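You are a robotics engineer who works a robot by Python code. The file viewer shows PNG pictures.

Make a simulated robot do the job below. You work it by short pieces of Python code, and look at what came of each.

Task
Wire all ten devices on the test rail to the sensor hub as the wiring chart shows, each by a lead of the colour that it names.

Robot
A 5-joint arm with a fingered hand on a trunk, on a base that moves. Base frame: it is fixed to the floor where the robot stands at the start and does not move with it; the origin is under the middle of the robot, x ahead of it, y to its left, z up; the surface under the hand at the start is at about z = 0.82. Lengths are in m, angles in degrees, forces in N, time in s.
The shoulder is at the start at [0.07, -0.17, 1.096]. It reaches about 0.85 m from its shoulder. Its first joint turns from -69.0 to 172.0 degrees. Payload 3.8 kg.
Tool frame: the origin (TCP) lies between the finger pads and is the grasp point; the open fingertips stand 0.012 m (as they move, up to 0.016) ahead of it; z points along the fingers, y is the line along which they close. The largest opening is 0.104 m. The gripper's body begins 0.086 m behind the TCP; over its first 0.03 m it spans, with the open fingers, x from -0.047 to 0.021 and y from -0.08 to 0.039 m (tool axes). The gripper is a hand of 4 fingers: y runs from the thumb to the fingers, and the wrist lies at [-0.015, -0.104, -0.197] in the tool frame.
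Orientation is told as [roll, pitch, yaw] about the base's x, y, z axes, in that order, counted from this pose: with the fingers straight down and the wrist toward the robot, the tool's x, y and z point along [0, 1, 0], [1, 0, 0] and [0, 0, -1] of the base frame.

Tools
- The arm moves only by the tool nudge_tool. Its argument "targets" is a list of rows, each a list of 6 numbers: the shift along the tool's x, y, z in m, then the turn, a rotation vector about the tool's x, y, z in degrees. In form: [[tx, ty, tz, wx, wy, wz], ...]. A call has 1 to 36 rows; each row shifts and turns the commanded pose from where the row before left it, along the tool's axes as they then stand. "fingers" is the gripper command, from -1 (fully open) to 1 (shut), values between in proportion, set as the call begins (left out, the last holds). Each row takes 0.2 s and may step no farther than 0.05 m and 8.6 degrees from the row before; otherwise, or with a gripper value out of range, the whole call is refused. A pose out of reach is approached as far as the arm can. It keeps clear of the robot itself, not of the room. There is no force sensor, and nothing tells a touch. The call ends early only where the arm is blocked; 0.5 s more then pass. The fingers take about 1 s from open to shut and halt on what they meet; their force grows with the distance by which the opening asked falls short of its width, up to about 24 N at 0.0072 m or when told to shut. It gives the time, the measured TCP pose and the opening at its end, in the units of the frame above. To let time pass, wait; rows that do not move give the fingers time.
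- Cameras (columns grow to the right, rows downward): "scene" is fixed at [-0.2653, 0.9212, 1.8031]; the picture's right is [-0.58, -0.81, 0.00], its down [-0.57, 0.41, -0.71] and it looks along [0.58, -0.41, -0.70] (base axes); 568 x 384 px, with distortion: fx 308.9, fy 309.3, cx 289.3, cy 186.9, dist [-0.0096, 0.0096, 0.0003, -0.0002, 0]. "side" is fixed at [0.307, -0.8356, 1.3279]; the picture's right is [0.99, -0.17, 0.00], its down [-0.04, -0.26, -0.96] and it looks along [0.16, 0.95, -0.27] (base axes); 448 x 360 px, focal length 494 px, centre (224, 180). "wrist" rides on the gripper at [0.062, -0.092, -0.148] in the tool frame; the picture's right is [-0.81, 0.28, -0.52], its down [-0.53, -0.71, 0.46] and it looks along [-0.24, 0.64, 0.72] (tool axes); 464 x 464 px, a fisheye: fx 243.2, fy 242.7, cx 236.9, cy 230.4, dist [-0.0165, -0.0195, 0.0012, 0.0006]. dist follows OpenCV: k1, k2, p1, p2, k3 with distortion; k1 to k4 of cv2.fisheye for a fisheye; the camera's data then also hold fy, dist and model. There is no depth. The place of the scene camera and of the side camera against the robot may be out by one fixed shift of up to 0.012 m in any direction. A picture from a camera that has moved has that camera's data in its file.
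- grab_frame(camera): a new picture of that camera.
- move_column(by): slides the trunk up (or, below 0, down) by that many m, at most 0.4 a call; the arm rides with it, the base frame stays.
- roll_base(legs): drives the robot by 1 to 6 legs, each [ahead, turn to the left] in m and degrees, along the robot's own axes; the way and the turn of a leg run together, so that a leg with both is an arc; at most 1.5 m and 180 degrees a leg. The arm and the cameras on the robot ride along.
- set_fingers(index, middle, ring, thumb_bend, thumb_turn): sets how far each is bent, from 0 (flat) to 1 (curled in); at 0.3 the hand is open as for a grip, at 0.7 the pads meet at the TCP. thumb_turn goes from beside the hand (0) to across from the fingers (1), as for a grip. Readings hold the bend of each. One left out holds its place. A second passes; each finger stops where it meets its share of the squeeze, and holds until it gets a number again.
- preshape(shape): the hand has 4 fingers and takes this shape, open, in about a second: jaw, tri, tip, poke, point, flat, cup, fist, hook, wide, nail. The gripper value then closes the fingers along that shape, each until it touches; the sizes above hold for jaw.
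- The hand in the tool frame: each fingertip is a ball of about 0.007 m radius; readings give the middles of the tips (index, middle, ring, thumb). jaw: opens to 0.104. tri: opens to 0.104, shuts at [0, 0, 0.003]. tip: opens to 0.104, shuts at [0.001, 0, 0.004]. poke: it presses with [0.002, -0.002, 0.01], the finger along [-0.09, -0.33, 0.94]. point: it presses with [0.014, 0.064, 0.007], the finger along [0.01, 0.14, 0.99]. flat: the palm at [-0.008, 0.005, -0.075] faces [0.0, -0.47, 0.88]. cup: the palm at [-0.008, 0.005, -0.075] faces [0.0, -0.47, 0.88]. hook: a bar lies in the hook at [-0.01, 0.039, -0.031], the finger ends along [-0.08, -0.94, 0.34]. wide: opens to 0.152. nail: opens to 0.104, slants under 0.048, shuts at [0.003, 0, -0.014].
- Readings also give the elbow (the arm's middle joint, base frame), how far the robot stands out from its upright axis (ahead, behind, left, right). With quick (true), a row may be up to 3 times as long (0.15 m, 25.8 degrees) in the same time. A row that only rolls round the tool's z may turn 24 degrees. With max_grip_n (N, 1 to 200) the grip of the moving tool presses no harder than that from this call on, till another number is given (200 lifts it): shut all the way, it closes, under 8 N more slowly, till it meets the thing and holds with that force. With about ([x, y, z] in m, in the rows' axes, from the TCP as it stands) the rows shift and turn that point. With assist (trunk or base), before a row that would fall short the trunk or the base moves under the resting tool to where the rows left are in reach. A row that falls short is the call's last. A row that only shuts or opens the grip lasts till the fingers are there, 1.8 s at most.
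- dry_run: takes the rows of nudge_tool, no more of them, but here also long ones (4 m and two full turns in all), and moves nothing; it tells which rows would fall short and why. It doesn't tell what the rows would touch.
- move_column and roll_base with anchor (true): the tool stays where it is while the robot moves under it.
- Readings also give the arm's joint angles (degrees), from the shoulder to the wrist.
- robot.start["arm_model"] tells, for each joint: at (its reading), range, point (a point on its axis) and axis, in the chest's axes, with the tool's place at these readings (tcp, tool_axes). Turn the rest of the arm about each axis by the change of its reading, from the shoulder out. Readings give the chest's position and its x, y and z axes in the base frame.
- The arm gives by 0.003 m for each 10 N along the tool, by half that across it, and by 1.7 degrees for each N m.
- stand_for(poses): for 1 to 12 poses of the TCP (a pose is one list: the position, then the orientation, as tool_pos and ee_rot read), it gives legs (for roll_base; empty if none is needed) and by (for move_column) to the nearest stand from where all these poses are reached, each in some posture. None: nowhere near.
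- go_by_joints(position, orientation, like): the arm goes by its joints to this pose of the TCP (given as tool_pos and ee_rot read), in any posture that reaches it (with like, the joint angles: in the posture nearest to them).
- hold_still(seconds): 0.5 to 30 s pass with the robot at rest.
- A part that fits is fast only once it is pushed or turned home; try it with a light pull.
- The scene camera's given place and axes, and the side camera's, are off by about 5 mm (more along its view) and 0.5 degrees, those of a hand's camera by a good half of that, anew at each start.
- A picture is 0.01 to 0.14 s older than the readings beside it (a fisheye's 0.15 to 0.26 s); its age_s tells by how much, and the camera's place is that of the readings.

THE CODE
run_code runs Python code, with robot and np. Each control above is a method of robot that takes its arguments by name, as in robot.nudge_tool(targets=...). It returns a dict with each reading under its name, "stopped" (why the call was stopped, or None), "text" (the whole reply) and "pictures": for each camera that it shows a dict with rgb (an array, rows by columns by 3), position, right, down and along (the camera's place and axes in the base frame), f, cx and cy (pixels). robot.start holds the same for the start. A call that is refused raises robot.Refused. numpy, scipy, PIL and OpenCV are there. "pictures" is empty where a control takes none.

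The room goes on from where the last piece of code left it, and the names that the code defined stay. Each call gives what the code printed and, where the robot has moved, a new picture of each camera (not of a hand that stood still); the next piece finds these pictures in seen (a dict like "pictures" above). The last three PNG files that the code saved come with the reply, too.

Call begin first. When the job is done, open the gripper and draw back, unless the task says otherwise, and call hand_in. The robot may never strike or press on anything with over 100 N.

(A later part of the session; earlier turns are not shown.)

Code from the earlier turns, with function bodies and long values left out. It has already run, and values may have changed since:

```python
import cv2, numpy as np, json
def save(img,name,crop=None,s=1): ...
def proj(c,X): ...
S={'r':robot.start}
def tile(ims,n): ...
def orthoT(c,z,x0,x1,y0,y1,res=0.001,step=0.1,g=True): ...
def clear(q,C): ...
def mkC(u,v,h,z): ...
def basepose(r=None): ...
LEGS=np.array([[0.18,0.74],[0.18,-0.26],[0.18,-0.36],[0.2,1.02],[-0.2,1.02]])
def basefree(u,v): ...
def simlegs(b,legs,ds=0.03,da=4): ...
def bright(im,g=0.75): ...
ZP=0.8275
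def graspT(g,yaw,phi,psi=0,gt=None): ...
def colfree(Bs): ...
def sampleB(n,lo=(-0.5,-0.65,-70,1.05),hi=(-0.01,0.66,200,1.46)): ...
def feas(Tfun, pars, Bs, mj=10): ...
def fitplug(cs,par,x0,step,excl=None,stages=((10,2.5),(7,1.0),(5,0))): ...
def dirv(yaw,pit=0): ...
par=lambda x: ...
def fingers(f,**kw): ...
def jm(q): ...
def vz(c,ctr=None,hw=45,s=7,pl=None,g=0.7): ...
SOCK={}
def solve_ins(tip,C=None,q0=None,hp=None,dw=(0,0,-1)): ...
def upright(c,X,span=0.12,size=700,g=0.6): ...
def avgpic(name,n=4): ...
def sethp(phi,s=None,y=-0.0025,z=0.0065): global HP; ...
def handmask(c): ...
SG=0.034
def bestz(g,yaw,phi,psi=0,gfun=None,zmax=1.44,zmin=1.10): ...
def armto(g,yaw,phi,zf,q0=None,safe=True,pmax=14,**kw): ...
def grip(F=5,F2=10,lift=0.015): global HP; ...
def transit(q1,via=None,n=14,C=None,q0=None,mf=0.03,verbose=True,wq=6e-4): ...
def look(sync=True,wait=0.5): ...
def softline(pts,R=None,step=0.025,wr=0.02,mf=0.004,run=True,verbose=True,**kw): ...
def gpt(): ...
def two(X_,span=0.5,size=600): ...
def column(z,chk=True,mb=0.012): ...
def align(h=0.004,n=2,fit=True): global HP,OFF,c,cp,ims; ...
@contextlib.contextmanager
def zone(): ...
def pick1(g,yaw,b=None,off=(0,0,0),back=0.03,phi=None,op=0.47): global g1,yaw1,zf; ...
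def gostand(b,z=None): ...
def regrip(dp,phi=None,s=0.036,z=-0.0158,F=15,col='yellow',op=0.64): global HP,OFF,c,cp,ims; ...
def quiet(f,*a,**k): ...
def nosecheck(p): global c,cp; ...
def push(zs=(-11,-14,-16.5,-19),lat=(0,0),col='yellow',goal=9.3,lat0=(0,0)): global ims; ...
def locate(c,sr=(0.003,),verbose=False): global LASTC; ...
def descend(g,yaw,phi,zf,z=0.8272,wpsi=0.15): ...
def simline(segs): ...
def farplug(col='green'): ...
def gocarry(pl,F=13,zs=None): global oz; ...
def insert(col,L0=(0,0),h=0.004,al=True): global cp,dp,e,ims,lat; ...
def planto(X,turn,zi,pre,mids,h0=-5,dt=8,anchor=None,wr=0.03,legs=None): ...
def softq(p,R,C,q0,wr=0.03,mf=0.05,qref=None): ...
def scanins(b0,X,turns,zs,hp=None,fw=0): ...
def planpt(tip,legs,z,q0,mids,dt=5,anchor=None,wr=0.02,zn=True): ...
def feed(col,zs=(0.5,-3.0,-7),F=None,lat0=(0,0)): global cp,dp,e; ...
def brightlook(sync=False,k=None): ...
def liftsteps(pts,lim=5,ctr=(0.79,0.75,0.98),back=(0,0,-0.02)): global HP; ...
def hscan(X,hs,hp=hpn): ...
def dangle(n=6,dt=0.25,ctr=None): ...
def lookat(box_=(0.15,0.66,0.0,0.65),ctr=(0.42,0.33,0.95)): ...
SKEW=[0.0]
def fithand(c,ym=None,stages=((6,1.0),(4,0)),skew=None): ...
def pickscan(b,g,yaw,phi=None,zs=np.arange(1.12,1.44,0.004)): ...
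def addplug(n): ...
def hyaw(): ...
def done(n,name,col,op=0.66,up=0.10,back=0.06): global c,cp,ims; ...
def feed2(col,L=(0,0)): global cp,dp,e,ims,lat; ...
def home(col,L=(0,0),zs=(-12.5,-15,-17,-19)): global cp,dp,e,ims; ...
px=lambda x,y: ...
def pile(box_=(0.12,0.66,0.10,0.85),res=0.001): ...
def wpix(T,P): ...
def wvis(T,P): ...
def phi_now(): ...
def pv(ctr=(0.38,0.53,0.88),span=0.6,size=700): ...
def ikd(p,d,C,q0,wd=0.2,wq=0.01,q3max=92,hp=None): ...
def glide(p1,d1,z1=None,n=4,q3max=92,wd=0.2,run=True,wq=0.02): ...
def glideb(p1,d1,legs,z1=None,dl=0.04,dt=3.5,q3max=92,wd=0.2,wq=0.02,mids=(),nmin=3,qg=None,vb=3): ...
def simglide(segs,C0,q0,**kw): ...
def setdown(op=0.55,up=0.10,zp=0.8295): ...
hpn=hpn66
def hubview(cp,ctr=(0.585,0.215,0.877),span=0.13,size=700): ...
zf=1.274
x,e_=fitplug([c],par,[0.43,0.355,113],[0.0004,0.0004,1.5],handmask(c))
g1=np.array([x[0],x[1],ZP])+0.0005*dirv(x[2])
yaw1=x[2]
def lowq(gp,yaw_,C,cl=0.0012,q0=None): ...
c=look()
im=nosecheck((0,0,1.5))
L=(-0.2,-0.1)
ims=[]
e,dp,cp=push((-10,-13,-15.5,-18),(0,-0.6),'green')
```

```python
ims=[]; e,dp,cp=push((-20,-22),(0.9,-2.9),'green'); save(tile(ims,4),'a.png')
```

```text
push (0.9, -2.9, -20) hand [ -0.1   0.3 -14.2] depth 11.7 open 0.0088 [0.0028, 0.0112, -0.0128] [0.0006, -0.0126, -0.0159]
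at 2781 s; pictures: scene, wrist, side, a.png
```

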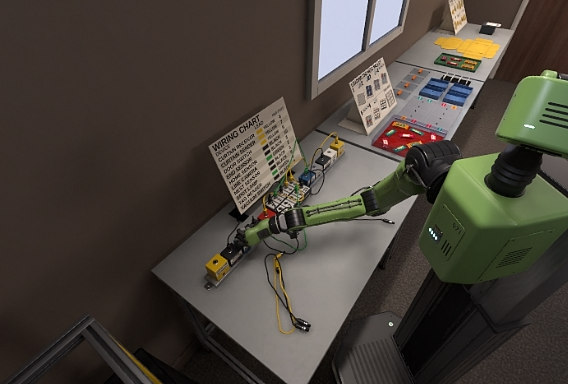

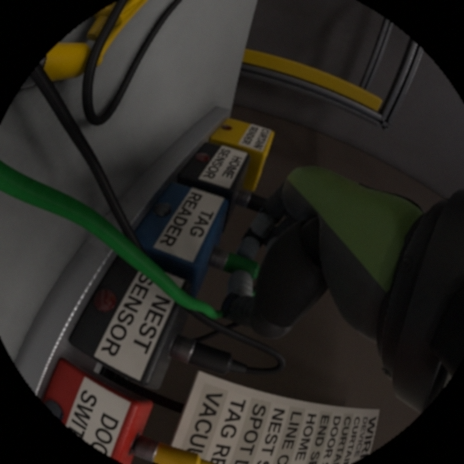

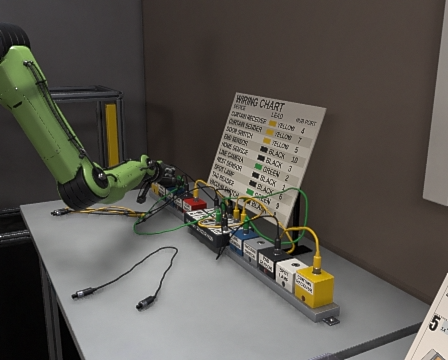

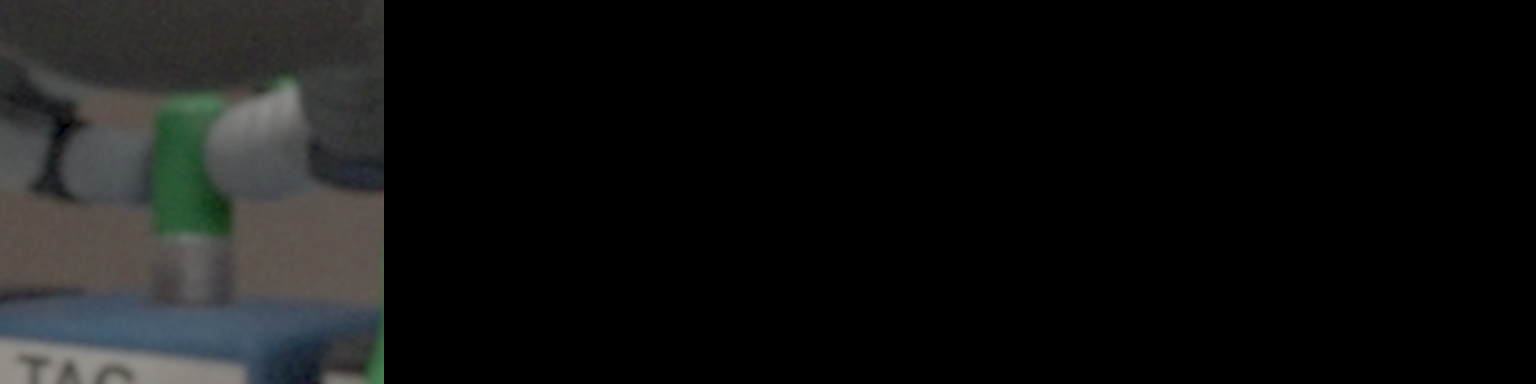

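```python
done('TAG','green G','green',op=0.62,up=0.12,back=0.07); save(two((0.5,0.35,0.88),0.5,700),'b.png')
```

```text
pull (0, 0, np.float64(-10.8)) hand [ -0.3   0.  -12.1] depth 11.1 open 0.0084 [0.0028, 0.0112, -0.0128] [0.0013, -0.0133, -0.0155]
open 0.0218 tips [[0.0033, 0.0169, -0.0141], [-0.0079, -0.0038, -0.0465]] [0.0021, -0.0195, -0.0157]
depth open 11.5
softline end [-10.  28. 108. -28. -46.] [0.532 0.497 0.93 ] x [-0.41 -0.04 -0.91] z [ 0.91  0.06 -0.41] clear 0.078 self 0.139 f 0.051
final depth 12.0
at 2791 s; pictures: scene, wrist, side, a.png, b.png
```

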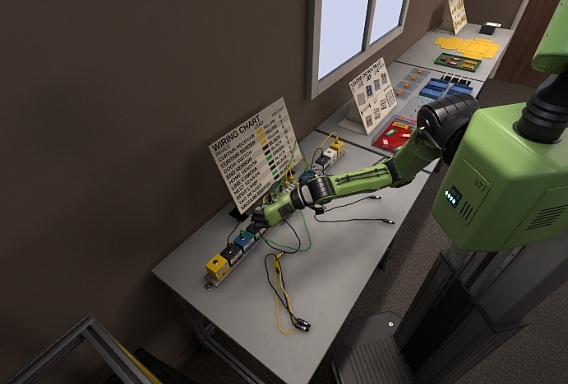

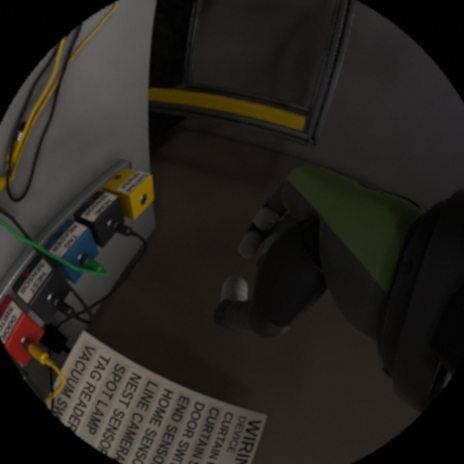

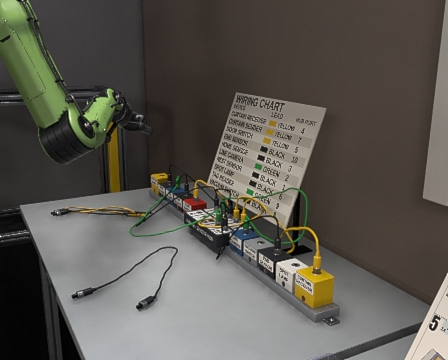

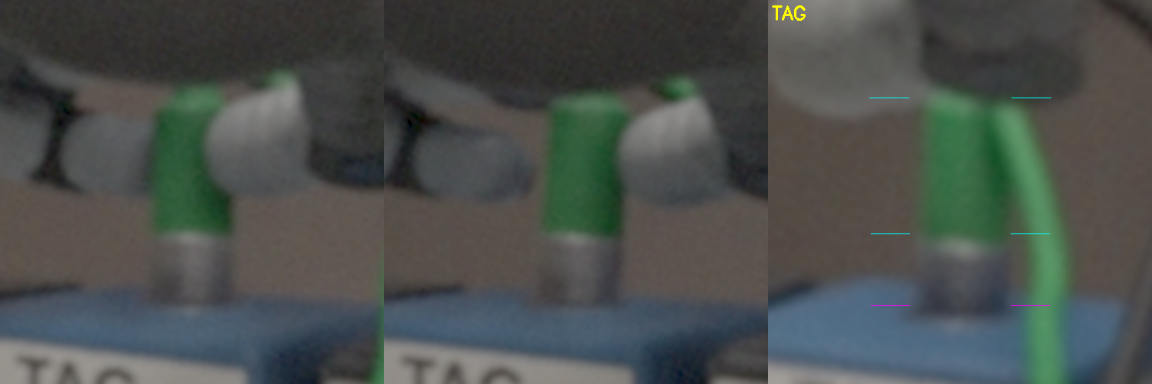

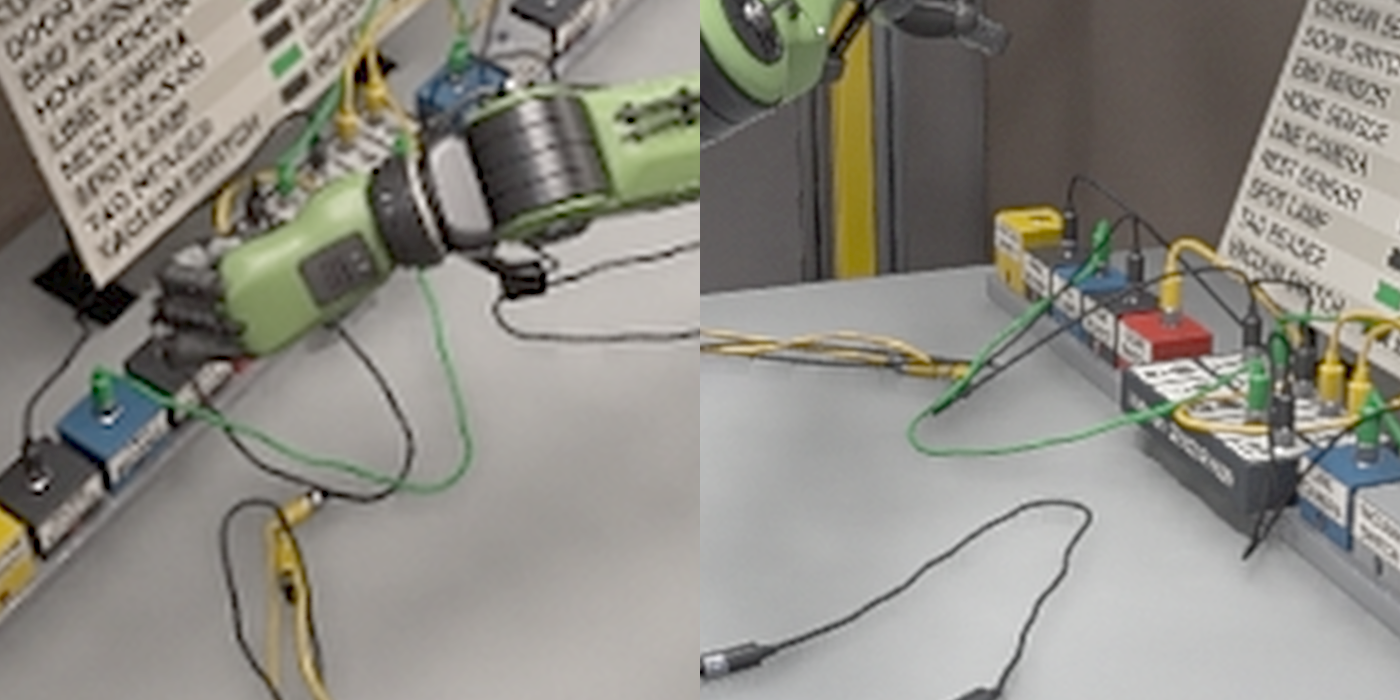

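```python
s2=avgpic('side',6); sc_=avgpic('scene',6)
save(np.hstack([bright(orthoT(s2,0.826,0.15,0.40,-0.10,0.15,0.0004),0.8),bright(orthoT(sc_,0.826,0.15,0.40,-0.10,0.15,0.0004),0.8)]),'a.png')
g=np.array([0.305,-0.022,ZP]); yaw=216; X=SOCK['VAC']; HP=hpn; print(LEGS)
Bs=sampleB(400000,lo=(-0.35,-0.75,90,1.12),hi=(-0.03,-0.25,140,1.36))
for yaw in (210,216,224):
    ps,q=feas(lambda s:graspT(g,yaw,70,s),np.linspace(-4,2,5),Bs,mj=8); m=~np.isnan(ps); B_,p_,q_=Bs[m],ps[m],q[m]
    sc=-jm(q_)+0.7*np.abs(p_+1)+3*np.abs(B_[:,1]+0.45); k=np.argsort(sc); print('yaw',yaw,m.sum())
    for j in k[:4]:
        c_=clear(q_[j],mkC(*B_[j])); print('  ',B_[j].round(3),'psi %.1f'%p_[j],q_[j].round(0),'jm %.0f a %.3f'%(jm(q_[j][None])[0],c_['a'][0]),'bf %.3f col %.3f'%(basefree(*B_[j][:2]),colfree(B_[j])[0]))
```

```text
[[ 0.18  0.74]
 [ 0.18 -0.26]
 [ 0.18 -0.36]
 [ 0.2   1.02]
 [-0.2   1.02]]
yaw 210 48
   [ -0.204  -0.492 110.305   1.164] psi -2.2 [-53.  87.  42.  70.  92.] jm 13 a 0.121 bf 0.036 col 0.155
   [ -0.189  -0.518 112.757   1.161] psi -0.5 [-53.  88.  42.  69.  94.] jm 13 a 0.124 bf 0.032 col 0.132
   [ -0.185  -0.525 113.903   1.162] psi -3.9 [-51.  85.  40.  70.  93.] jm 14 a 0.117 bf 0.030 col 0.123
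   [ -0.189  -0.477 111.278   1.199] psi -3.5 [-53.  83.  46.  65.  88.] jm 13 a 0.118 bf 0.017 col 0.137
yaw 216 26
   [ -0.155  -0.529 115.262   1.173] psi -3.2 [-53.  86.  44.  69.  90.] jm 13 a 0.119 bf 0.005 col 0.089
   [ -0.154  -0.529 118.397   1.186] psi -1.3 [-54.  84.  41.  69.  89.] jm 12 a 0.122 bf 0.004 col 0.077
   [ -0.154  -0.53  119.555   1.188] psi -0.9 [-55.  83.  40.  70.  89.] jm 11 a 0.123 bf 0.005 col 0.074
   [ -0.174  -0.504 112.37    1.172] psi -1.3 [-55.  88.  45.  69.  89.] jm 11 a 0.123 bf 0.012 col 0.118
yaw 224 3
   [ -0.156  -0.53  120.854   1.159] psi -1.1 [-56.  84.  34.  80.  85.] jm 10 a 0.123 bf 0.006 col 0.072
   [ -0.161  -0.507 121.833   1.178] psi -2.9 [-56.  80.  33.  81.  81.] jm 9 a 0.118 bf 0.002 col 0.074
   [ -0.181  -0.496 118.257   1.157] psi -2.9 [-56.  83.  33.  83.  82.] jm 9 a 0.118 bf 0.016 col 0.105
at 2791 s; pictures: a.png
```

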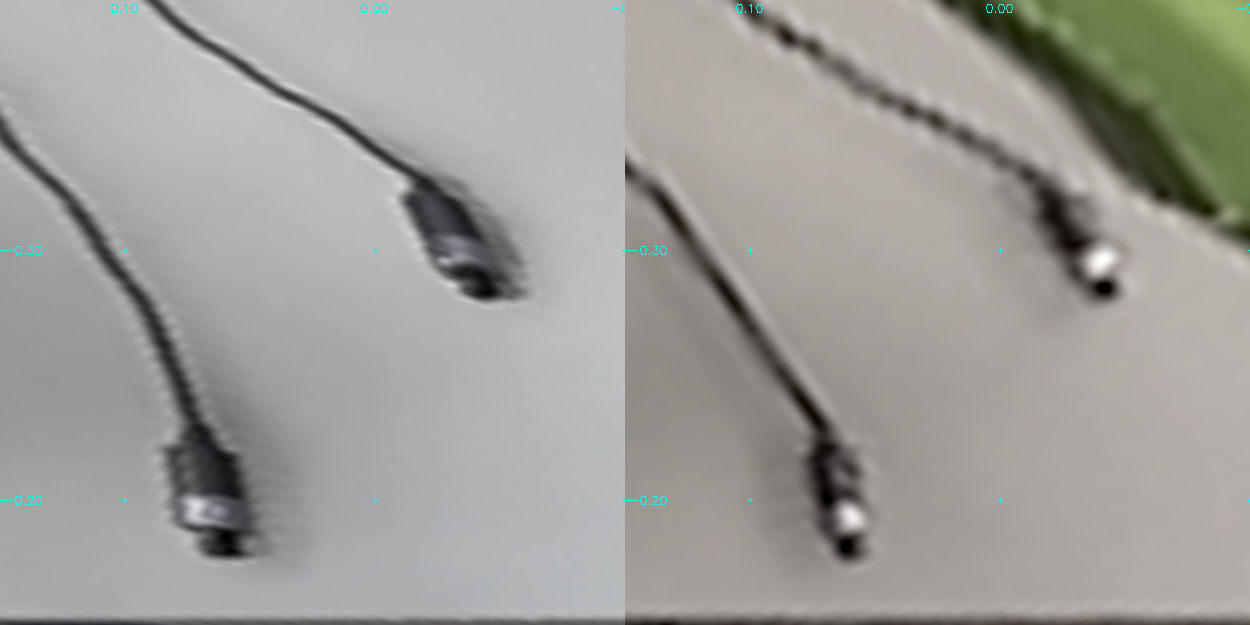

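```python
g=np.array([0.310,-0.027,ZP]); yaw=211
p=gpt(); softline([p+[-0.08,-0.05,0.03]],step=0.03)
with zone():
    gostand(np.r_[-0.225,-0.10,80,1.3,0,-35,70,115,-10,88])
    gostand(np.r_[-0.195,-0.505,112,1.3,0,-35,70,115,-10,88])
pickscan(basepose(),g,yaw,phi=70); pickscan(basepose(),g,yaw,phi=66)
```

```text
softline end [-34.  57. 134. -32. -19.] [0.423 0.448 1.108] x [-0.5  -0.2  -0.84] z [ 0.8   0.26 -0.54] clear 0.244 self 0.151 f 0.236
legs [[0.0, 20.473], [-0.463, 0.0], [0.0, 10.49]] clear 0.128 free 0.053 end [-0.2247 -0.1015 79.9947]
t 2801.4 stop None tcp [0.1694 0.2712 1.0903] open 0.0205 q [-35.   69.5 115.4 -10.6  87.5] chest [-0.223  -0.0986  1.4582] hd 80.03
legs [[0.0, 13.914], [-0.407, 0.0], [0.0, 18.061]] clear 0.224 free 0.014 end [ -0.1946  -0.5047 111.9943]
t 2807.3 stop None tcp [-0.0575  0.0164  1.0927] open 0.0205 q [-34.9  69.8 115.2 -10.5  87.7] chest [-0.1944 -0.5044  1.4609] hd 112.01
[ -0.19  -0.5  112.01   1.46] z 1.164 psi -1.4 [-53.  87.  41.  71.  92.] jm 13
[ -0.19  -0.5  112.01   1.46] z 1.132 psi -6.8 [-48.  85.  35.  80.  93.] jm 11
at 2807 s; pictures: scene, wrist, side
```

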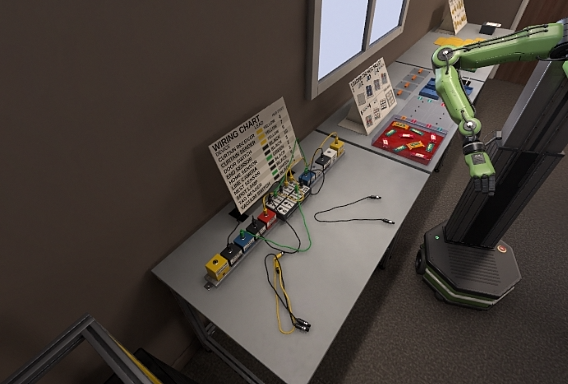

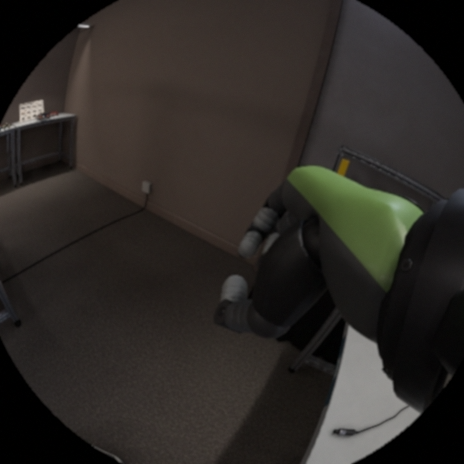

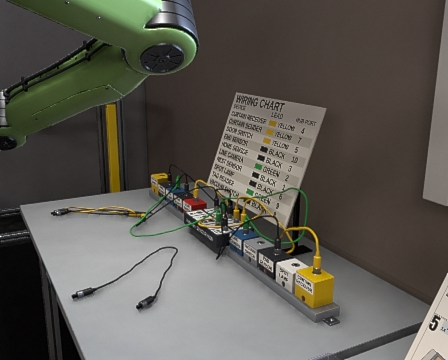

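```python
PHI=70
pick1(g,yaw,None,phi=70,op=0.25,back=0.008)
```

```text
open 0.0398 tips [[0.0019, 0.0271, -0.0141], [-0.0092, -0.0041, -0.0483]] [0.0004, -0.0287, -0.0156]
z 1.164 psi -0.8 [-54.  87.  41.  70.  92.]
plug [  0.3143  -0.0253 212.9418] rms 4.7
shift [4.3 1.7 0. ] 1.9 hover q [-58.  91.  41.  68.  95.] pick q [-60.  92.  41.  69.  95.] [ 7.1  1.2 -0.6] {'f': -0.002, 'b': 0.046, 'a': 0.138, 's': 0.284}
at 2815 s; pictures: scene, wrist, side, p.png
```

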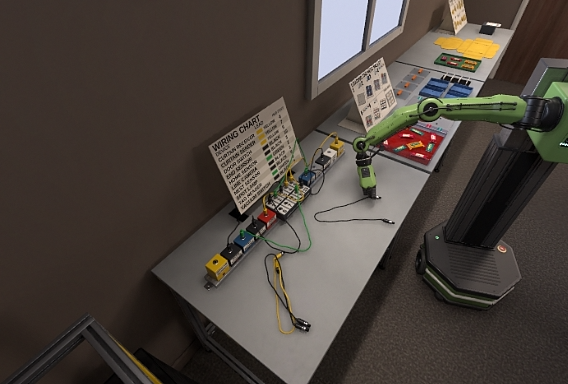

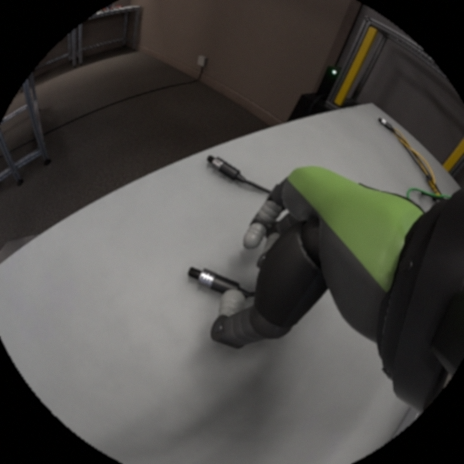

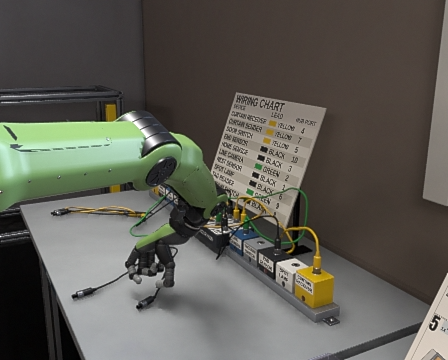

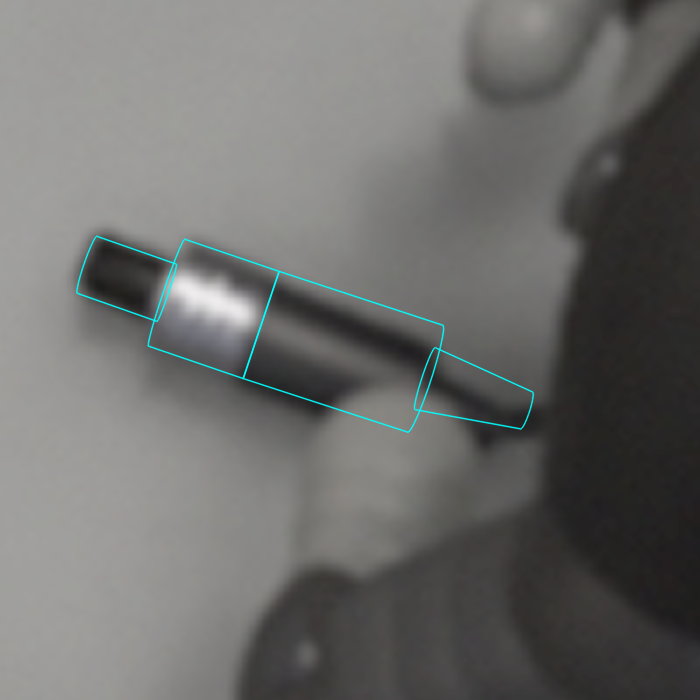

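```python
def turnabout(g_,y_,dy,s=0.017):
    c_=g_+dirv(y_)*(SG-s); return c_-dirv(y_+dy)*(SG-s),y_+dy
g1,yaw1=turnabout(g1,yaw1,-4.5); print(g1,yaw1)
def near16(op=0.5):
    global zf,c,x
    fingers(op); zf,q0=bestz(g1,yaw1,PHI,0)
    if zf+0.03>S['C'][2,3]: column(zf+0.03,False)
    e=armto(g1,yaw1,PHI,zf,q0,pmax=6); print(e.round(1)); column(zf+0.016,False); c=look()
    x,e_=fitplug([c],par,[g1[0],g1[1],yaw1],[0.0004,0.0004,1.5],handmask(c),stages=((4,0),)); print(x,e_)
    save(np.hstack([vz(c,proj(c,[x[0],x[1],ZP]),50,7,par(x)),vz(c,proj(c,[x[0],x[1],ZP]),50,7,par([g1[0],g1[1],yaw1]))]),'p.png')
near16(0.47)
```

```text
[ 0.315  -0.0265  0.8275] 208.44184586886607
open 0.0284 tips [[0.0021, 0.0197, -0.0146], [-0.0092, -0.0041, -0.0483]] [0.001, -0.0221, -0.016]
z 1.164 psi -3.1 [-51.  85.  40.  70.  92.]
[-0.6 -0.2  0.1]
[  0.3147  -0.0265 211.0358] 9.449084314754112
at 2818 s; pictures: scene, wrist, side, p.png
```

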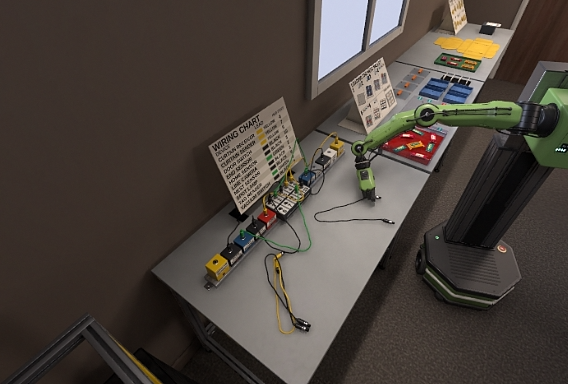

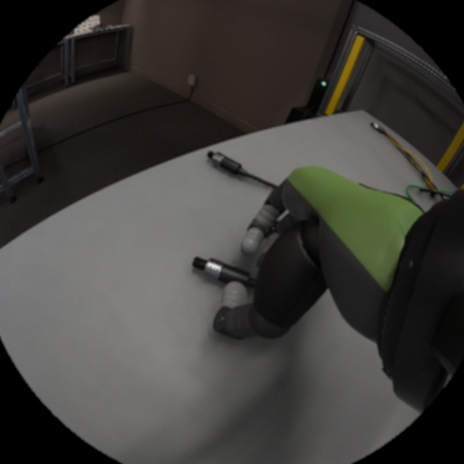

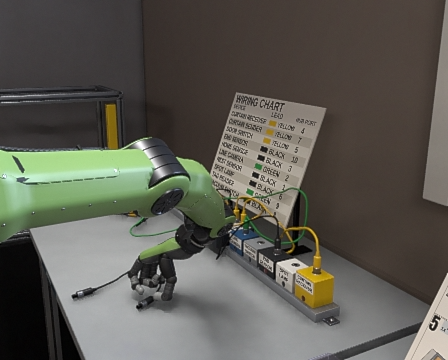

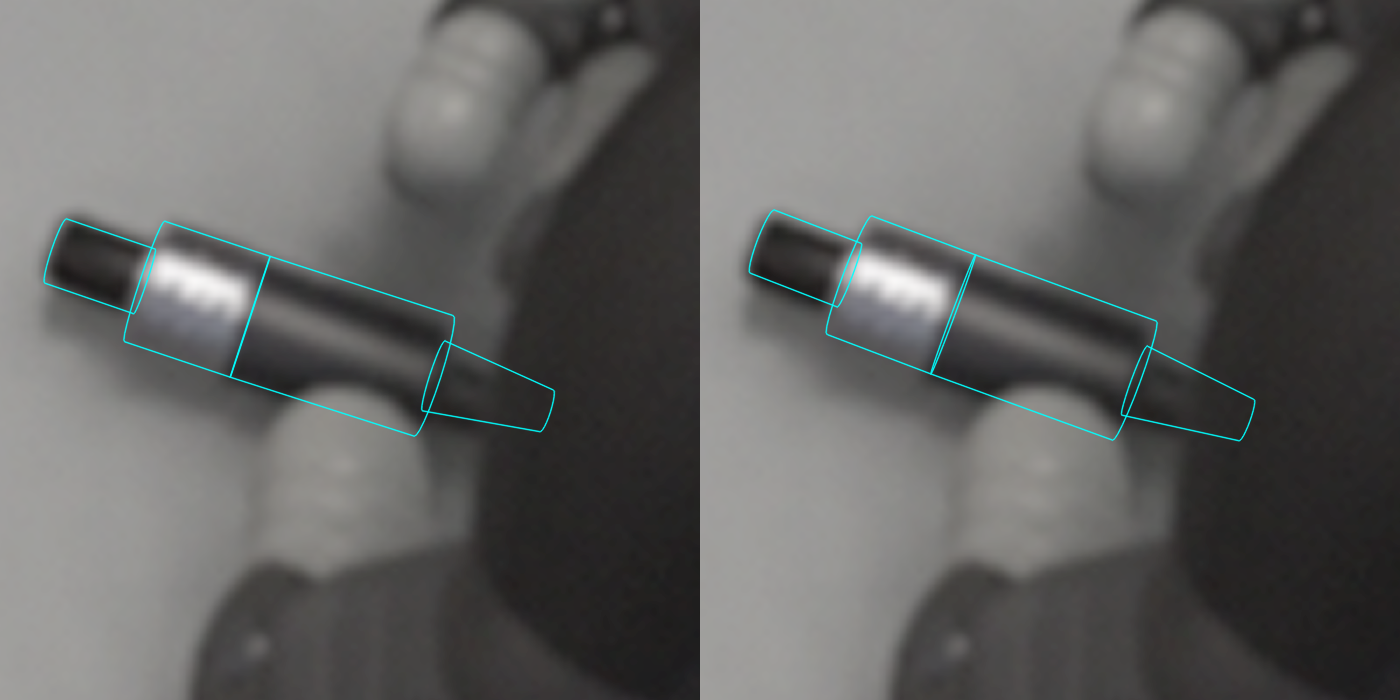

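```python
g1=np.array([0.3148,-0.0266,ZP]); yaw1=209
descend(g1,yaw1,PHI,zf); im=grip(5,12); column(S['C'][2,3]+0.08,False); sethp(68,0.035,-0.001,-0.014); c=look(); HP,im2=fithand(c); save(np.hstack([im,im2]),'a.png'); print(S['r']['opening']); PHI=66
for fw in (0,0.08,0.16): print('fw',fw); scanins(simlegs(basepose(),[[0,-22],[fw,0]])[-1],X,(-15,-25,-35),(1.15,1.25))
```

```text
e [ 0.   0.1 -0. ]
stopped None tips [0.8275 0.8286] lag [-0.2  1.5 -0.9]
open 0.0095 tips [[0.0042, 0.011, -0.0132], [-0.0076, -0.0044, -0.0513]] [0.0032, -0.0144, -0.0154]
hand fit tip [ 0.0328 -0.0001  0.0052] phi 67.5 skew 3.0 pinch at s=0.0345 y=-0.0019 z=-0.0080 rms 9.4 tips z -0.0134 -0.0154 sep 0.0250
opening 0.0074
hand fit tip [ 0.0322 -0.      0.0052] phi 61.5 skew 3.0 pinch at s=0.0356 y=-0.0019 z=-0.0118 rms 9.9 tips z -0.0134 -0.0154 sep 0.0250
0.0074
fw 0
-15 1.15 h -2 dh -0.9 [ 59.  34.  29. -28. -56.] f 0.0129 plugCAM b 0.052 a 0.098
fw 0.08
-15 1.15 h -10 dh -1.5 [ 40.  42.  58. -45. -40.] f 0.0067 plugCAM b 0.050 a 0.046
-15 1.25 h -5 dh -2.0 [ 37.  38.  43. -25. -42.] f 0.0111 plugCAM b 0.051 a 0.122
-25 1.15 h -5 dh -0.8 [ 50.  28.  51. -40. -55.] f 0.0109 plugCAM b 0.051 a 0.053
-25 1.25 h -3 dh -1.0 [ 51.  26.  30. -19. -57.] f 0.0127 plugCAM b 0.052 a 0.132
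-35 1.15 h -2 dh -0.4 [ 59.  16.  37. -32. -66.] f 0.0133 plugCAM b 0.052 a 0.080
fw 0.16
-15 1.15 h -18 dh -2.6 [ 26.  50.  73. -55. -25.] f 0.0003 plugCAM b 0.043 a 0.046
-15 1.25 h -10 dh -3.6 [ 19.  47.  63. -34. -25.] f 0.0070 plugCAM b 0.050 a 0.105
-25 1.15 h -12 dh -1.5 [ 37.  36.  69. -50. -44.] f 0.0049 plugCAM b 0.049 a 0.036
-25 1.25 h -8 dh -1.8 [ 33.  33.  57. -32. -44.] f 0.0088 plugCAM b 0.050 a 0.098
-35 1.15 h -8 dh -0.7 [ 46.  22.  62. -45. -58.] f 0.0085 plugCAM b 0.050 a 0.046
-35 1.25 h -6 dh -0.9 [ 43.  20.  47. -27. -58.] f 0.0106 plugCAM b 0.051 a 0.114
at 2828 s; pictures: scene, wrist, side, a.png
```

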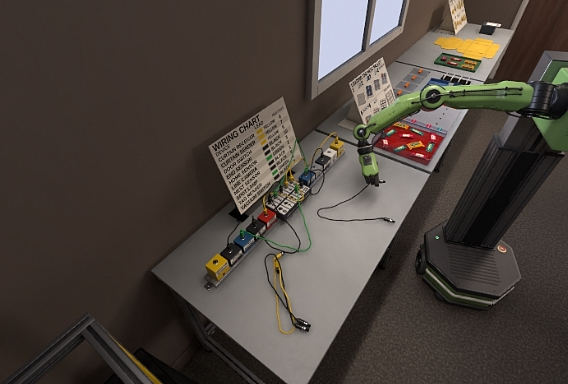

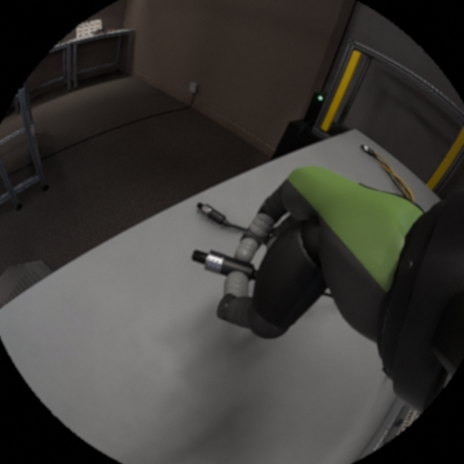

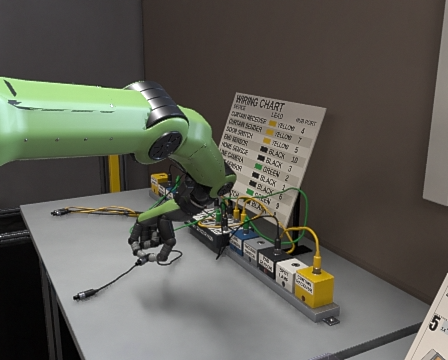

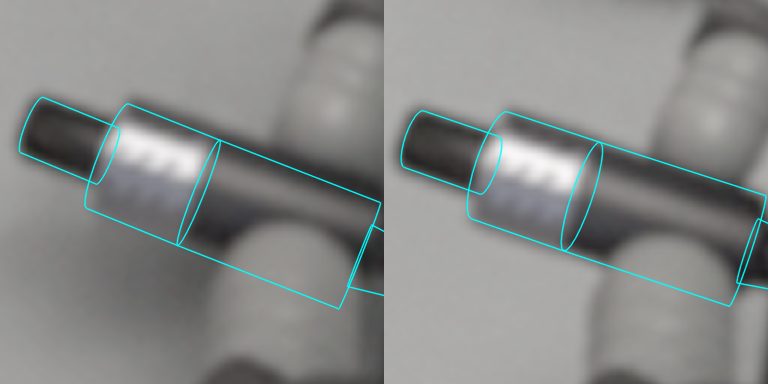

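```python
SKEW[0]=0; sethp(66,0.035,-0.001,-0.014); HP,_=fithand(c)
pl=planto(X,0,1.20,(-0.08,0.0,0.08),[(0.35,-0.02,1.0)],h0=-2,dt=5,wr=0.02,legs=[[0,-22],[0.08,0],[0,-25]],anchor=np.array([0.235,0.07,0.826]))
```

```text
hand fit tip [ 0.0334 -0.0019  0.0026] phi 65.8 skew 0.0 pinch at s=0.0355 y=-0.0019 z=-0.0120 rms 9.1 tips z -0.0134 -0.0154 sep 0.0250
h [-1.8683] [ 45.  28.  46. -25. -54.]
end q [ 37.  28.  81. -52. -52.] [0.532 0.009 0.996]
0 [ 0.  -4.4] z 1.25 [-50.  87.  41.  70.  88.] [ 0.3  -0.    0.92] [ 0.34 -0.04  0.91] rot 8 d [-0.9 -0.5 -0.1] clr 0.085
1 [ 0.  -4.4] z 1.25 [-41.  86.  44.  69.  77.] [0.31 0.   0.94] [ 0.35 -0.04  0.93] rot 22 d [-0.8 -0.5 -0.3] clr 0.076
2 [ 0.  -4.4] z 1.24 [-33.  85.  49.  66.  66.] [0.32 0.01 0.96] [ 0.36 -0.03  0.95] rot 36 d [-0.8 -0.5 -0.4] clr 0.071
3 [ 0.  -4.4] z 1.24 [-25.  83.  55.  60.  54.] [0.33 0.02 0.98] [ 0.37 -0.02  0.97] rot 47 d [-0.7 -0.3 -0.6] clr 0.070
4 [ 0.  -4.4] z 1.23 [-18.  80.  63.  48.  40.] [0.35 0.03 0.99] [ 0.39 -0.01  0.98] rot 53 d [-0.6 -0.1 -0.8] clr 0.068
5 [0.08 0.  ] z 1.23 [-18.  79.  63.  48.  28.] [ 0.4  -0.01  0.98] [0.4  0.07 0.97] rot 56 d [-0.5 -0.  -0.9] clr 0.065
6 [ 0. -5.] z 1.22 [-17.  78.  64.  44.  14.] [0.41 0.08 0.97] [0.46 0.02 0.96] rot 58 d [-0.3  0.  -1. ] clr 0.043
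7 [ 0. -5.] z 1.22 [ -7.  68.  96. -30.  -6.] [0.44 0.07 0.98] [0.48 0.01 0.98] rot 36 d [ 0.1  0.  -1. ] clr 0.061
8 [ 0. -5.] z 1.21 [  5.  56.  95. -33. -19.] [0.46 0.05 0.99] [ 0.5  -0.01  0.99] rot 30 d [ 0.1  0.1 -1. ] clr 0.058
9 [ 0. -5.] z 1.21 [ 30.  39.  87. -56. -29.] [0.5  0.05 1.  ] [ 0.54 -0.01  1.  ] rot 14 d [-0.1  0.1 -1. ] clr 0.029
10 [ 0. -5.] z 1.20 [ 38.  30.  81. -57. -44.] [0.51 0.05 1.  ] [ 0.55 -0.02  0.99] rot 6 d [-0.1  0.  -1. ] clr 0.018
steps 11 worst 0.018 last 0.018 dq [-1. -2.  1.  5. -7.] box [ 0.3  -0.04  0.91] [0.55 0.08 1.  ]
max dist to anchor 0.365
at 2828 s; pictures: none, as the robot has not moved
```

```python
b1=pl['b1']; C1=mkC(*b1); q1=pl['q1']
for t in (0.33,0.66,1): q1=solve_ins(X+np.array([-0.08-0.02*t,0,0.08+0.02*t]),C1,q1)
print(q1.round(0))
pl=glideb((0.40,0.0,1.03),(-0.3,0.0,-0.95),[[0,-22],[0.08,0],[0,-25]],z1=1.20,wd=0.1,dl=0.04,dt=4,qg=[10,55,95,-30,-20],vb=1,mids=[(0.33,-0.02,1.0)])
with zone(): qs,mc=transit(q1,C=C1,q0=pl['q1'],n=10)
```

```text
[ 36.  27.  87. -57. -52.]
0 [ 0.   -3.67] z 1.26 [-48.  85.  41.  71.  89.] [ 0.3  -0.01  0.93] [ 0.33 -0.04  0.93] d [-0.8 -0.5 -0.1] zh [-0.3 -0.  -0.9] clr 0.097
1 [ 0.   -3.67] z 1.25 [-40.  83.  44.  70.  83.] [ 0.3  -0.01  0.94] [ 0.33 -0.04  0.94] d [-0.8 -0.5 -0.1] zh [-0.4  0.1 -0.9] clr 0.099
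2 [ 0.   -3.67] z 1.25 [-35.  83.  49.  67.  79.] [ 0.3  -0.01  0.95] [ 0.34 -0.04  0.95] d [-0.8 -0.5 -0.2] zh [-0.4  0.2 -0.9] clr 0.103
3 [ 0.   -3.67] z 1.24 [-33.  85.  55.  62.  75.] [ 0.31 -0.01  0.96] [ 0.34 -0.04  0.96] d [-0.8 -0.5 -0.3] zh [-0.3  0.3 -0.9] clr 0.108
4 [ 0.   -3.67] z 1.24 [-32.  88.  63.  54.  73.] [ 0.31 -0.01  0.97] [ 0.34 -0.04  0.97] d [-0.8 -0.4 -0.4] zh [-0.2  0.4 -0.9] clr 0.100
5 [ 0.   -3.67] z 1.24 [-32.  93.  71.  44.  73.] [ 0.31 -0.01  0.98] [ 0.34 -0.04  0.98] d [-0.8 -0.4 -0.5] zh [-0.1  0.4 -0.9] clr 0.100
6 [0.04 0.  ] z 1.23 [-25.  87.  69.  52.  62.] [ 0.33 -0.04  0.99] [ 0.33 -0.    0.99] d [-0.7 -0.4 -0.5] zh [-0.2  0.5 -0.8] clr 0.083
7 [0.04 0.  ] z 1.23 [-18.  77.  58.  76.  49.] [ 0.33 -0.04  1.  ] [0.33 0.   1.  ] d [-0.7 -0.4 -0.6] zh [-0.4  0.7 -0.6] clr 0.083
8 [ 0.   -3.57] z 1.22 [-16.  77.  58.  79.  42.] [ 0.33 -0.    1.01] [ 0.35 -0.03  1.  ] d [-0.7 -0.3 -0.7] zh [-0.3  0.8 -0.6] clr 0.080
9 [ 0.   -3.57] z 1.22 [-18.  81.  67.  67.  40.] [0.34 0.   1.01] [ 0.36 -0.03  1.01] d [-0.6 -0.2 -0.8] zh [-0.2  0.8 -0.6] clr 0.068
10 [ 0.   -3.57] z 1.22 [-19.  85.  76.  52.  39.] [0.35 0.01 1.01] [ 0.37 -0.03  1.01] d [-0.6 -0.2 -0.8] zh [-0.   0.8 -0.6] clr 0.061
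11 [ 0.   -3.57] z 1.21 [-19.  89.  87.  32.  40.] [0.35 0.01 1.02] [ 0.38 -0.03  1.01] d [-0.5 -0.1 -0.9] zh [ 0.2  0.7 -0.7] clr 0.067
12 [ 0.   -3.57] z 1.21 [-12.  78. 101.   3.  29.] [0.36 0.01 1.02] [ 0.39 -0.02  1.02] d [-0.4  0.1 -0.9] zh [ 0.5  0.7 -0.5] clr 0.074
13 [ 0.   -3.57] z 1.20 [  3.  51. 110. -27.  -1.] [0.37 0.01 1.03] [ 0.4  -0.02  1.02] d [-0.2  0.4 -0.9] zh [ 0.8  0.5 -0.4] clr 0.048
14 [ 0.   -3.57] z 1.20 [  5.  51. 101.  -4.  41.] [0.38 0.   1.04] [ 0.41 -0.04  1.03] d [-0.7  0.6 -0.4] zh [ 0.4  0.8 -0.5] clr 0.045
end [-0.195 -0.425 65.001  1.2  ] [  5.  51. 102.  -5.  48.] worst 0.045 maxdq 42 box [ 0.3  -0.04  0.93] [0.41 0.01 1.04] bf 0.010
   [  6.  52. 102.  -8.  33.] [ 0.42 -0.04  1.04] d [-0.6  0.7 -0.5] z [ 0.5  0.7 -0.4]
   [ 8. 51. 99. -8. 16.] [ 0.45 -0.04  1.04] d [-0.4  0.6 -0.7] z [ 0.7  0.6 -0.4]
   [10. 51. 96. -8.  4.] [ 0.48 -0.05  1.04] d [-0.2  0.6 -0.8] z [ 0.8  0.6 -0.3]
   [ 36.  27.  87. -57. -52.] [0.5  0.01 1.02] d [-0.  0. -1.] z [ 0.9  0.  -0.4]
transit clear 0.025 self 0.169
at 2828 s; pictures: none, as the robot has not moved
```

```python
pl=glideb((0.36,-0.01,1.08),(-0.7,-0.3,-0.6),[[0,-22],[0.08,0],[0,-25]],z1=1.30,wd=0.05,dl=0.04,dt=4,vb=2,mids=[(0.33,-0.02,1.0)])
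C2=mkC(*b1[:3],1.30)
with zone(): qs,mc=transit(q1,C=C2,q0=pl['q1'],n=14,via=[(0.42,0,1.12)])
print(np.abs(np.diff([pl['q1']]+qs,axis=0)).max(1).round(0))
```

```text
0 [ 0.   -3.67] z 1.26 [-52.  88.  42.  69.  93.] [ 0.3  -0.01  0.93] [ 0.33 -0.04  0.93] d [-0.8 -0.5 -0.1] zh [-0.3 -0.1 -0.9] clr 0.098
2 [ 0.   -3.67] z 1.27 [-49.  94.  53.  59.  91.] [ 0.3  -0.01  0.95] [ 0.34 -0.04  0.95] d [-0.9 -0.5 -0.2] zh [-0.3 -0.  -1. ] clr 0.115
4 [ 0.   -3.67] z 1.27 [-52. 108.  63.  46.  97.] [ 0.31 -0.01  0.97] [ 0.34 -0.04  0.97] d [-0.8 -0.5 -0.2] zh [-0.1 -0.1 -1. ] clr 0.138
6 [0.04 0.  ] z 1.28 [-50. 112.  70.  41.  96.] [ 0.33 -0.04  0.99] [ 0.33 -0.    0.99] d [-0.8 -0.5 -0.3] zh [-0.1 -0.1 -1. ] clr 0.157
8 [ 0.   -3.57] z 1.28 [-31.  87.  66.  60.  69.] [ 0.32 -0.    1.01] [ 0.35 -0.03  1.02] d [-0.8 -0.4 -0.4] zh [-0.3  0.4 -0.9] clr 0.104
10 [ 0.   -3.57] z 1.29 [-35. 102.  83.  34.  75.] [0.33 0.   1.03] [ 0.36 -0.03  1.04] d [-0.8 -0.4 -0.5] zh [-0.1  0.3 -1. ] clr 0.128
12 [ 0.   -3.57] z 1.29 [-45. 129.  90.  16.  96.] [0.34 0.   1.05] [ 0.36 -0.03  1.06] d [-0.8 -0.3 -0.5] zh [ 0.2  0.  -1. ] clr 0.222
14 [ 0.   -3.57] z 1.30 [-47. 143. 100. -12. 148.] [0.35 0.01 1.07] [ 0.37 -0.03  1.08] d [-0.8  0.4 -0.3] zh [ 0.   0.1 -1. ] clr 0.201
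end [-0.195 -0.425 65.001  1.3  ] [-47. 143. 102. -14. 168.] worst 0.098 maxdq 44 box [ 0.3  -0.04  0.93] [0.37 0.01 1.08] bf 0.010
   [-45. 143. 102. -17. 145.] [ 0.38 -0.02  1.1 ] d [-0.8  0.5 -0.4] z [ 0.1  0.2 -1. ]
   [-43. 143. 101. -18. 109.] [ 0.41 -0.02  1.12] d [-0.6  0.1 -0.8] z [ 0.5  0.1 -0.9]
   [-43. 143.  99. -13.  42.] [ 0.44 -0.03  1.13] d [ 0.3 -0.5 -0.8] z [ 0.8  0.3 -0.4]
   [-49. 143.  95. -15. -18.] [ 0.46 -0.01  1.13] d [ 0.9 -0.3 -0.2] z [ 0.7  0.8 -0.1]
   [ 36.  27.  87. -57. -52.] [0.5  0.01 1.12] d [-0.  0. -1.] z [ 0.9  0.  -0.4]
   [ 36.  27.  87. -57. -52.] [0.5  0.01 1.12] d [-0.  0. -1.] z [ 0.9  0.  -0.4]
transit clear 0.042 self 0.169
[ 11.  12.  12.  12.  13.  15.  21.  31.  26.  18.  15.  14.  13. 116.]
at 2828 s; pictures: none, as the robot has not moved
```

```python
pl=planto(X,0,1.22,(-0.11,0.0,0.11),[(0.35,-0.02,1.02)],h0=-2,dt=3.5,wr=0.02,legs=[[0,-22],[0.08,0],[0,-25]],anchor=np.array([0.235,0.07,0.826]))
```

```text
h [-1.3493] [ 45.  27.  41. -20. -55.]
end q [ 34.  27.  89. -57. -52.] [0.502 0.009 1.026]
0 [ 0.   -3.14] z 1.26 [-51.  87.  41.  70.  90.] [ 0.3  -0.01  0.92] [ 0.33 -0.04  0.91] rot 5 d [-0.9 -0.5 -0.1] clr 0.091
1 [ 0.   -3.14] z 1.25 [-45.  87.  44.  69.  82.] [ 0.31 -0.01  0.93] [ 0.33 -0.03  0.92] rot 15 d [-0.8 -0.5 -0.2] clr 0.085
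2 [ 0.   -3.14] z 1.25 [-39.  86.  47.  67.  75.] [ 0.31 -0.    0.94] [ 0.34 -0.03  0.94] rot 25 d [-0.8 -0.5 -0.3] clr 0.081
3 [ 0.   -3.14] z 1.25 [-34.  85.  51.  65.  67.] [0.32 0.01 0.95] [ 0.35 -0.02  0.95] rot 34 d [-0.8 -0.5 -0.4] clr 0.078
4 [ 0.   -3.14] z 1.25 [-28.  84.  55.  61.  58.] [0.33 0.01 0.97] [ 0.35 -0.02  0.96] rot 42 d [-0.7 -0.4 -0.5] clr 0.078
5 [ 0.   -3.14] z 1.24 [-23.  82.  60.  55.  50.] [0.33 0.02 0.98] [ 0.36 -0.01  0.98] rot 49 d [-0.7 -0.3 -0.7] clr 0.081
6 [ 0.   -3.14] z 1.24 [-18.  80.  67.  48.  40.] [0.34 0.02 1.  ] [ 0.37 -0.01  0.99] rot 54 d [-0.6 -0.1 -0.8] clr 0.076
7 [0.08 0.  ] z 1.24 [-19.  81.  65.  54.  33.] [ 0.37 -0.01  1.  ] [0.37 0.07 0.99] rot 59 d [-0.6 -0.1 -0.8] clr 0.071
8 [ 0.   -3.12] z 1.24 [-19.  80.  62.  58.  25.] [0.37 0.06 0.99] [0.4  0.02 0.99] rot 62 d [-0.5 -0.1 -0.9] clr 0.057
9 [ 0.   -3.12] z 1.23 [-17.  78.  72.  39.  13.] [0.39 0.07 0.99] [0.42 0.04 0.99] rot 59 d [-0.3  0.1 -1. ] clr 0.061
10 [ 0.   -3.12] z 1.23 [ -9.  70. 103. -34.  -3.] [0.42 0.06 1.  ] [0.44 0.02 1.  ] rot 36 d [ 0.1  0.  -1. ] clr 0.091
11 [ 0.   -3.12] z 1.23 [ -2.  62. 103. -34. -12.] [0.43 0.05 1.01] [0.46 0.01 1.01] rot 34 d [ 0.1  0.1 -1. ] clr 0.102
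12 [ 0.   -3.12] z 1.23 [  6.  53. 101. -37. -20.] [0.44 0.04 1.02] [0.47 0.   1.01] rot 29 d [ 0.1  0.1 -1. ] clr 0.084
13 [ 0.   -3.12] z 1.22 [ 14.  44.  99. -42. -29.] [0.46 0.03 1.02] [ 0.48 -0.    1.02] rot 22 d [ 0.1  0.1 -1. ] clr 0.053
14 [ 0.   -3.12] z 1.22 [ 29.  34.  93. -58. -36.] [0.48 0.03 1.03] [ 0.5  -0.01  1.03] rot 10 d [-0.1  0.1 -1. ] clr 0.048
15 [ 0.   -3.12] z 1.22 [ 34.  29.  89. -59. -46.] [0.49 0.03 1.03] [ 0.51 -0.01  1.03] rot 4 d [-0.1  0.  -1. ] clr 0.047
steps 16 worst 0.047 last 0.044 dq [ 0. -2. -0.  3. -5.] box [ 0.3  -0.04  0.91] [0.51 0.07 1.03]
max dist to anchor 0.349
at 2828 s; pictures: none, as the robot has not moved
```

```python
gocarry(pl); c=look(); cp=locate(c); save(np.hstack([upright(cp,X+[0,0,0.01],0.22,700,0.6)['rgb'],upright(avgpic('side',4),X+[0,0,0.02],0.22,700,0.7)['rgb']]),'b.png')
```

```text
t 2870.8 stop None tcp [ 0.5158 -0.0161  1.0248] open 0.0068 q [ 34.   28.7  89.2 -59.1 -46.3] chest [-0.1929 -0.4264  1.2228] hd 64.40
hand fit tip [ 0.0337 -0.0017  0.0013] phi 70.5 skew 0.0 pinch at s=0.0346 y=-0.0017 z=-0.0102 rms 7.5 tips z -0.0125 -0.0146 sep 0.0235
z 1.16 h -0 dh -1.1 [ 43.  28.  54. -27. -57.] f 0.017 plugCAM b 0.048 a 0.028 s 0.184 side 0.009
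z 1.19 h 1 dh -1.1 [ 43.  27.  49. -21. -58.] f 0.017 rail b 0.048 a 0.053 s 0.181 side 0.009
z 1.22 h 2 dh -1.0 [ 44.  26.  42. -15. -58.] f 0.017 plugEND b 0.048 a 0.084 s 0.180 side 0.009
z 1.25 h 2 dh -0.8 [ 46.  25.  32.  -7. -60.] f 0.016 plugEND b 0.048 a 0.119 s 0.182 side 0.009
at 2872 s; pictures: scene, wrist, side, h.png, b.png
```

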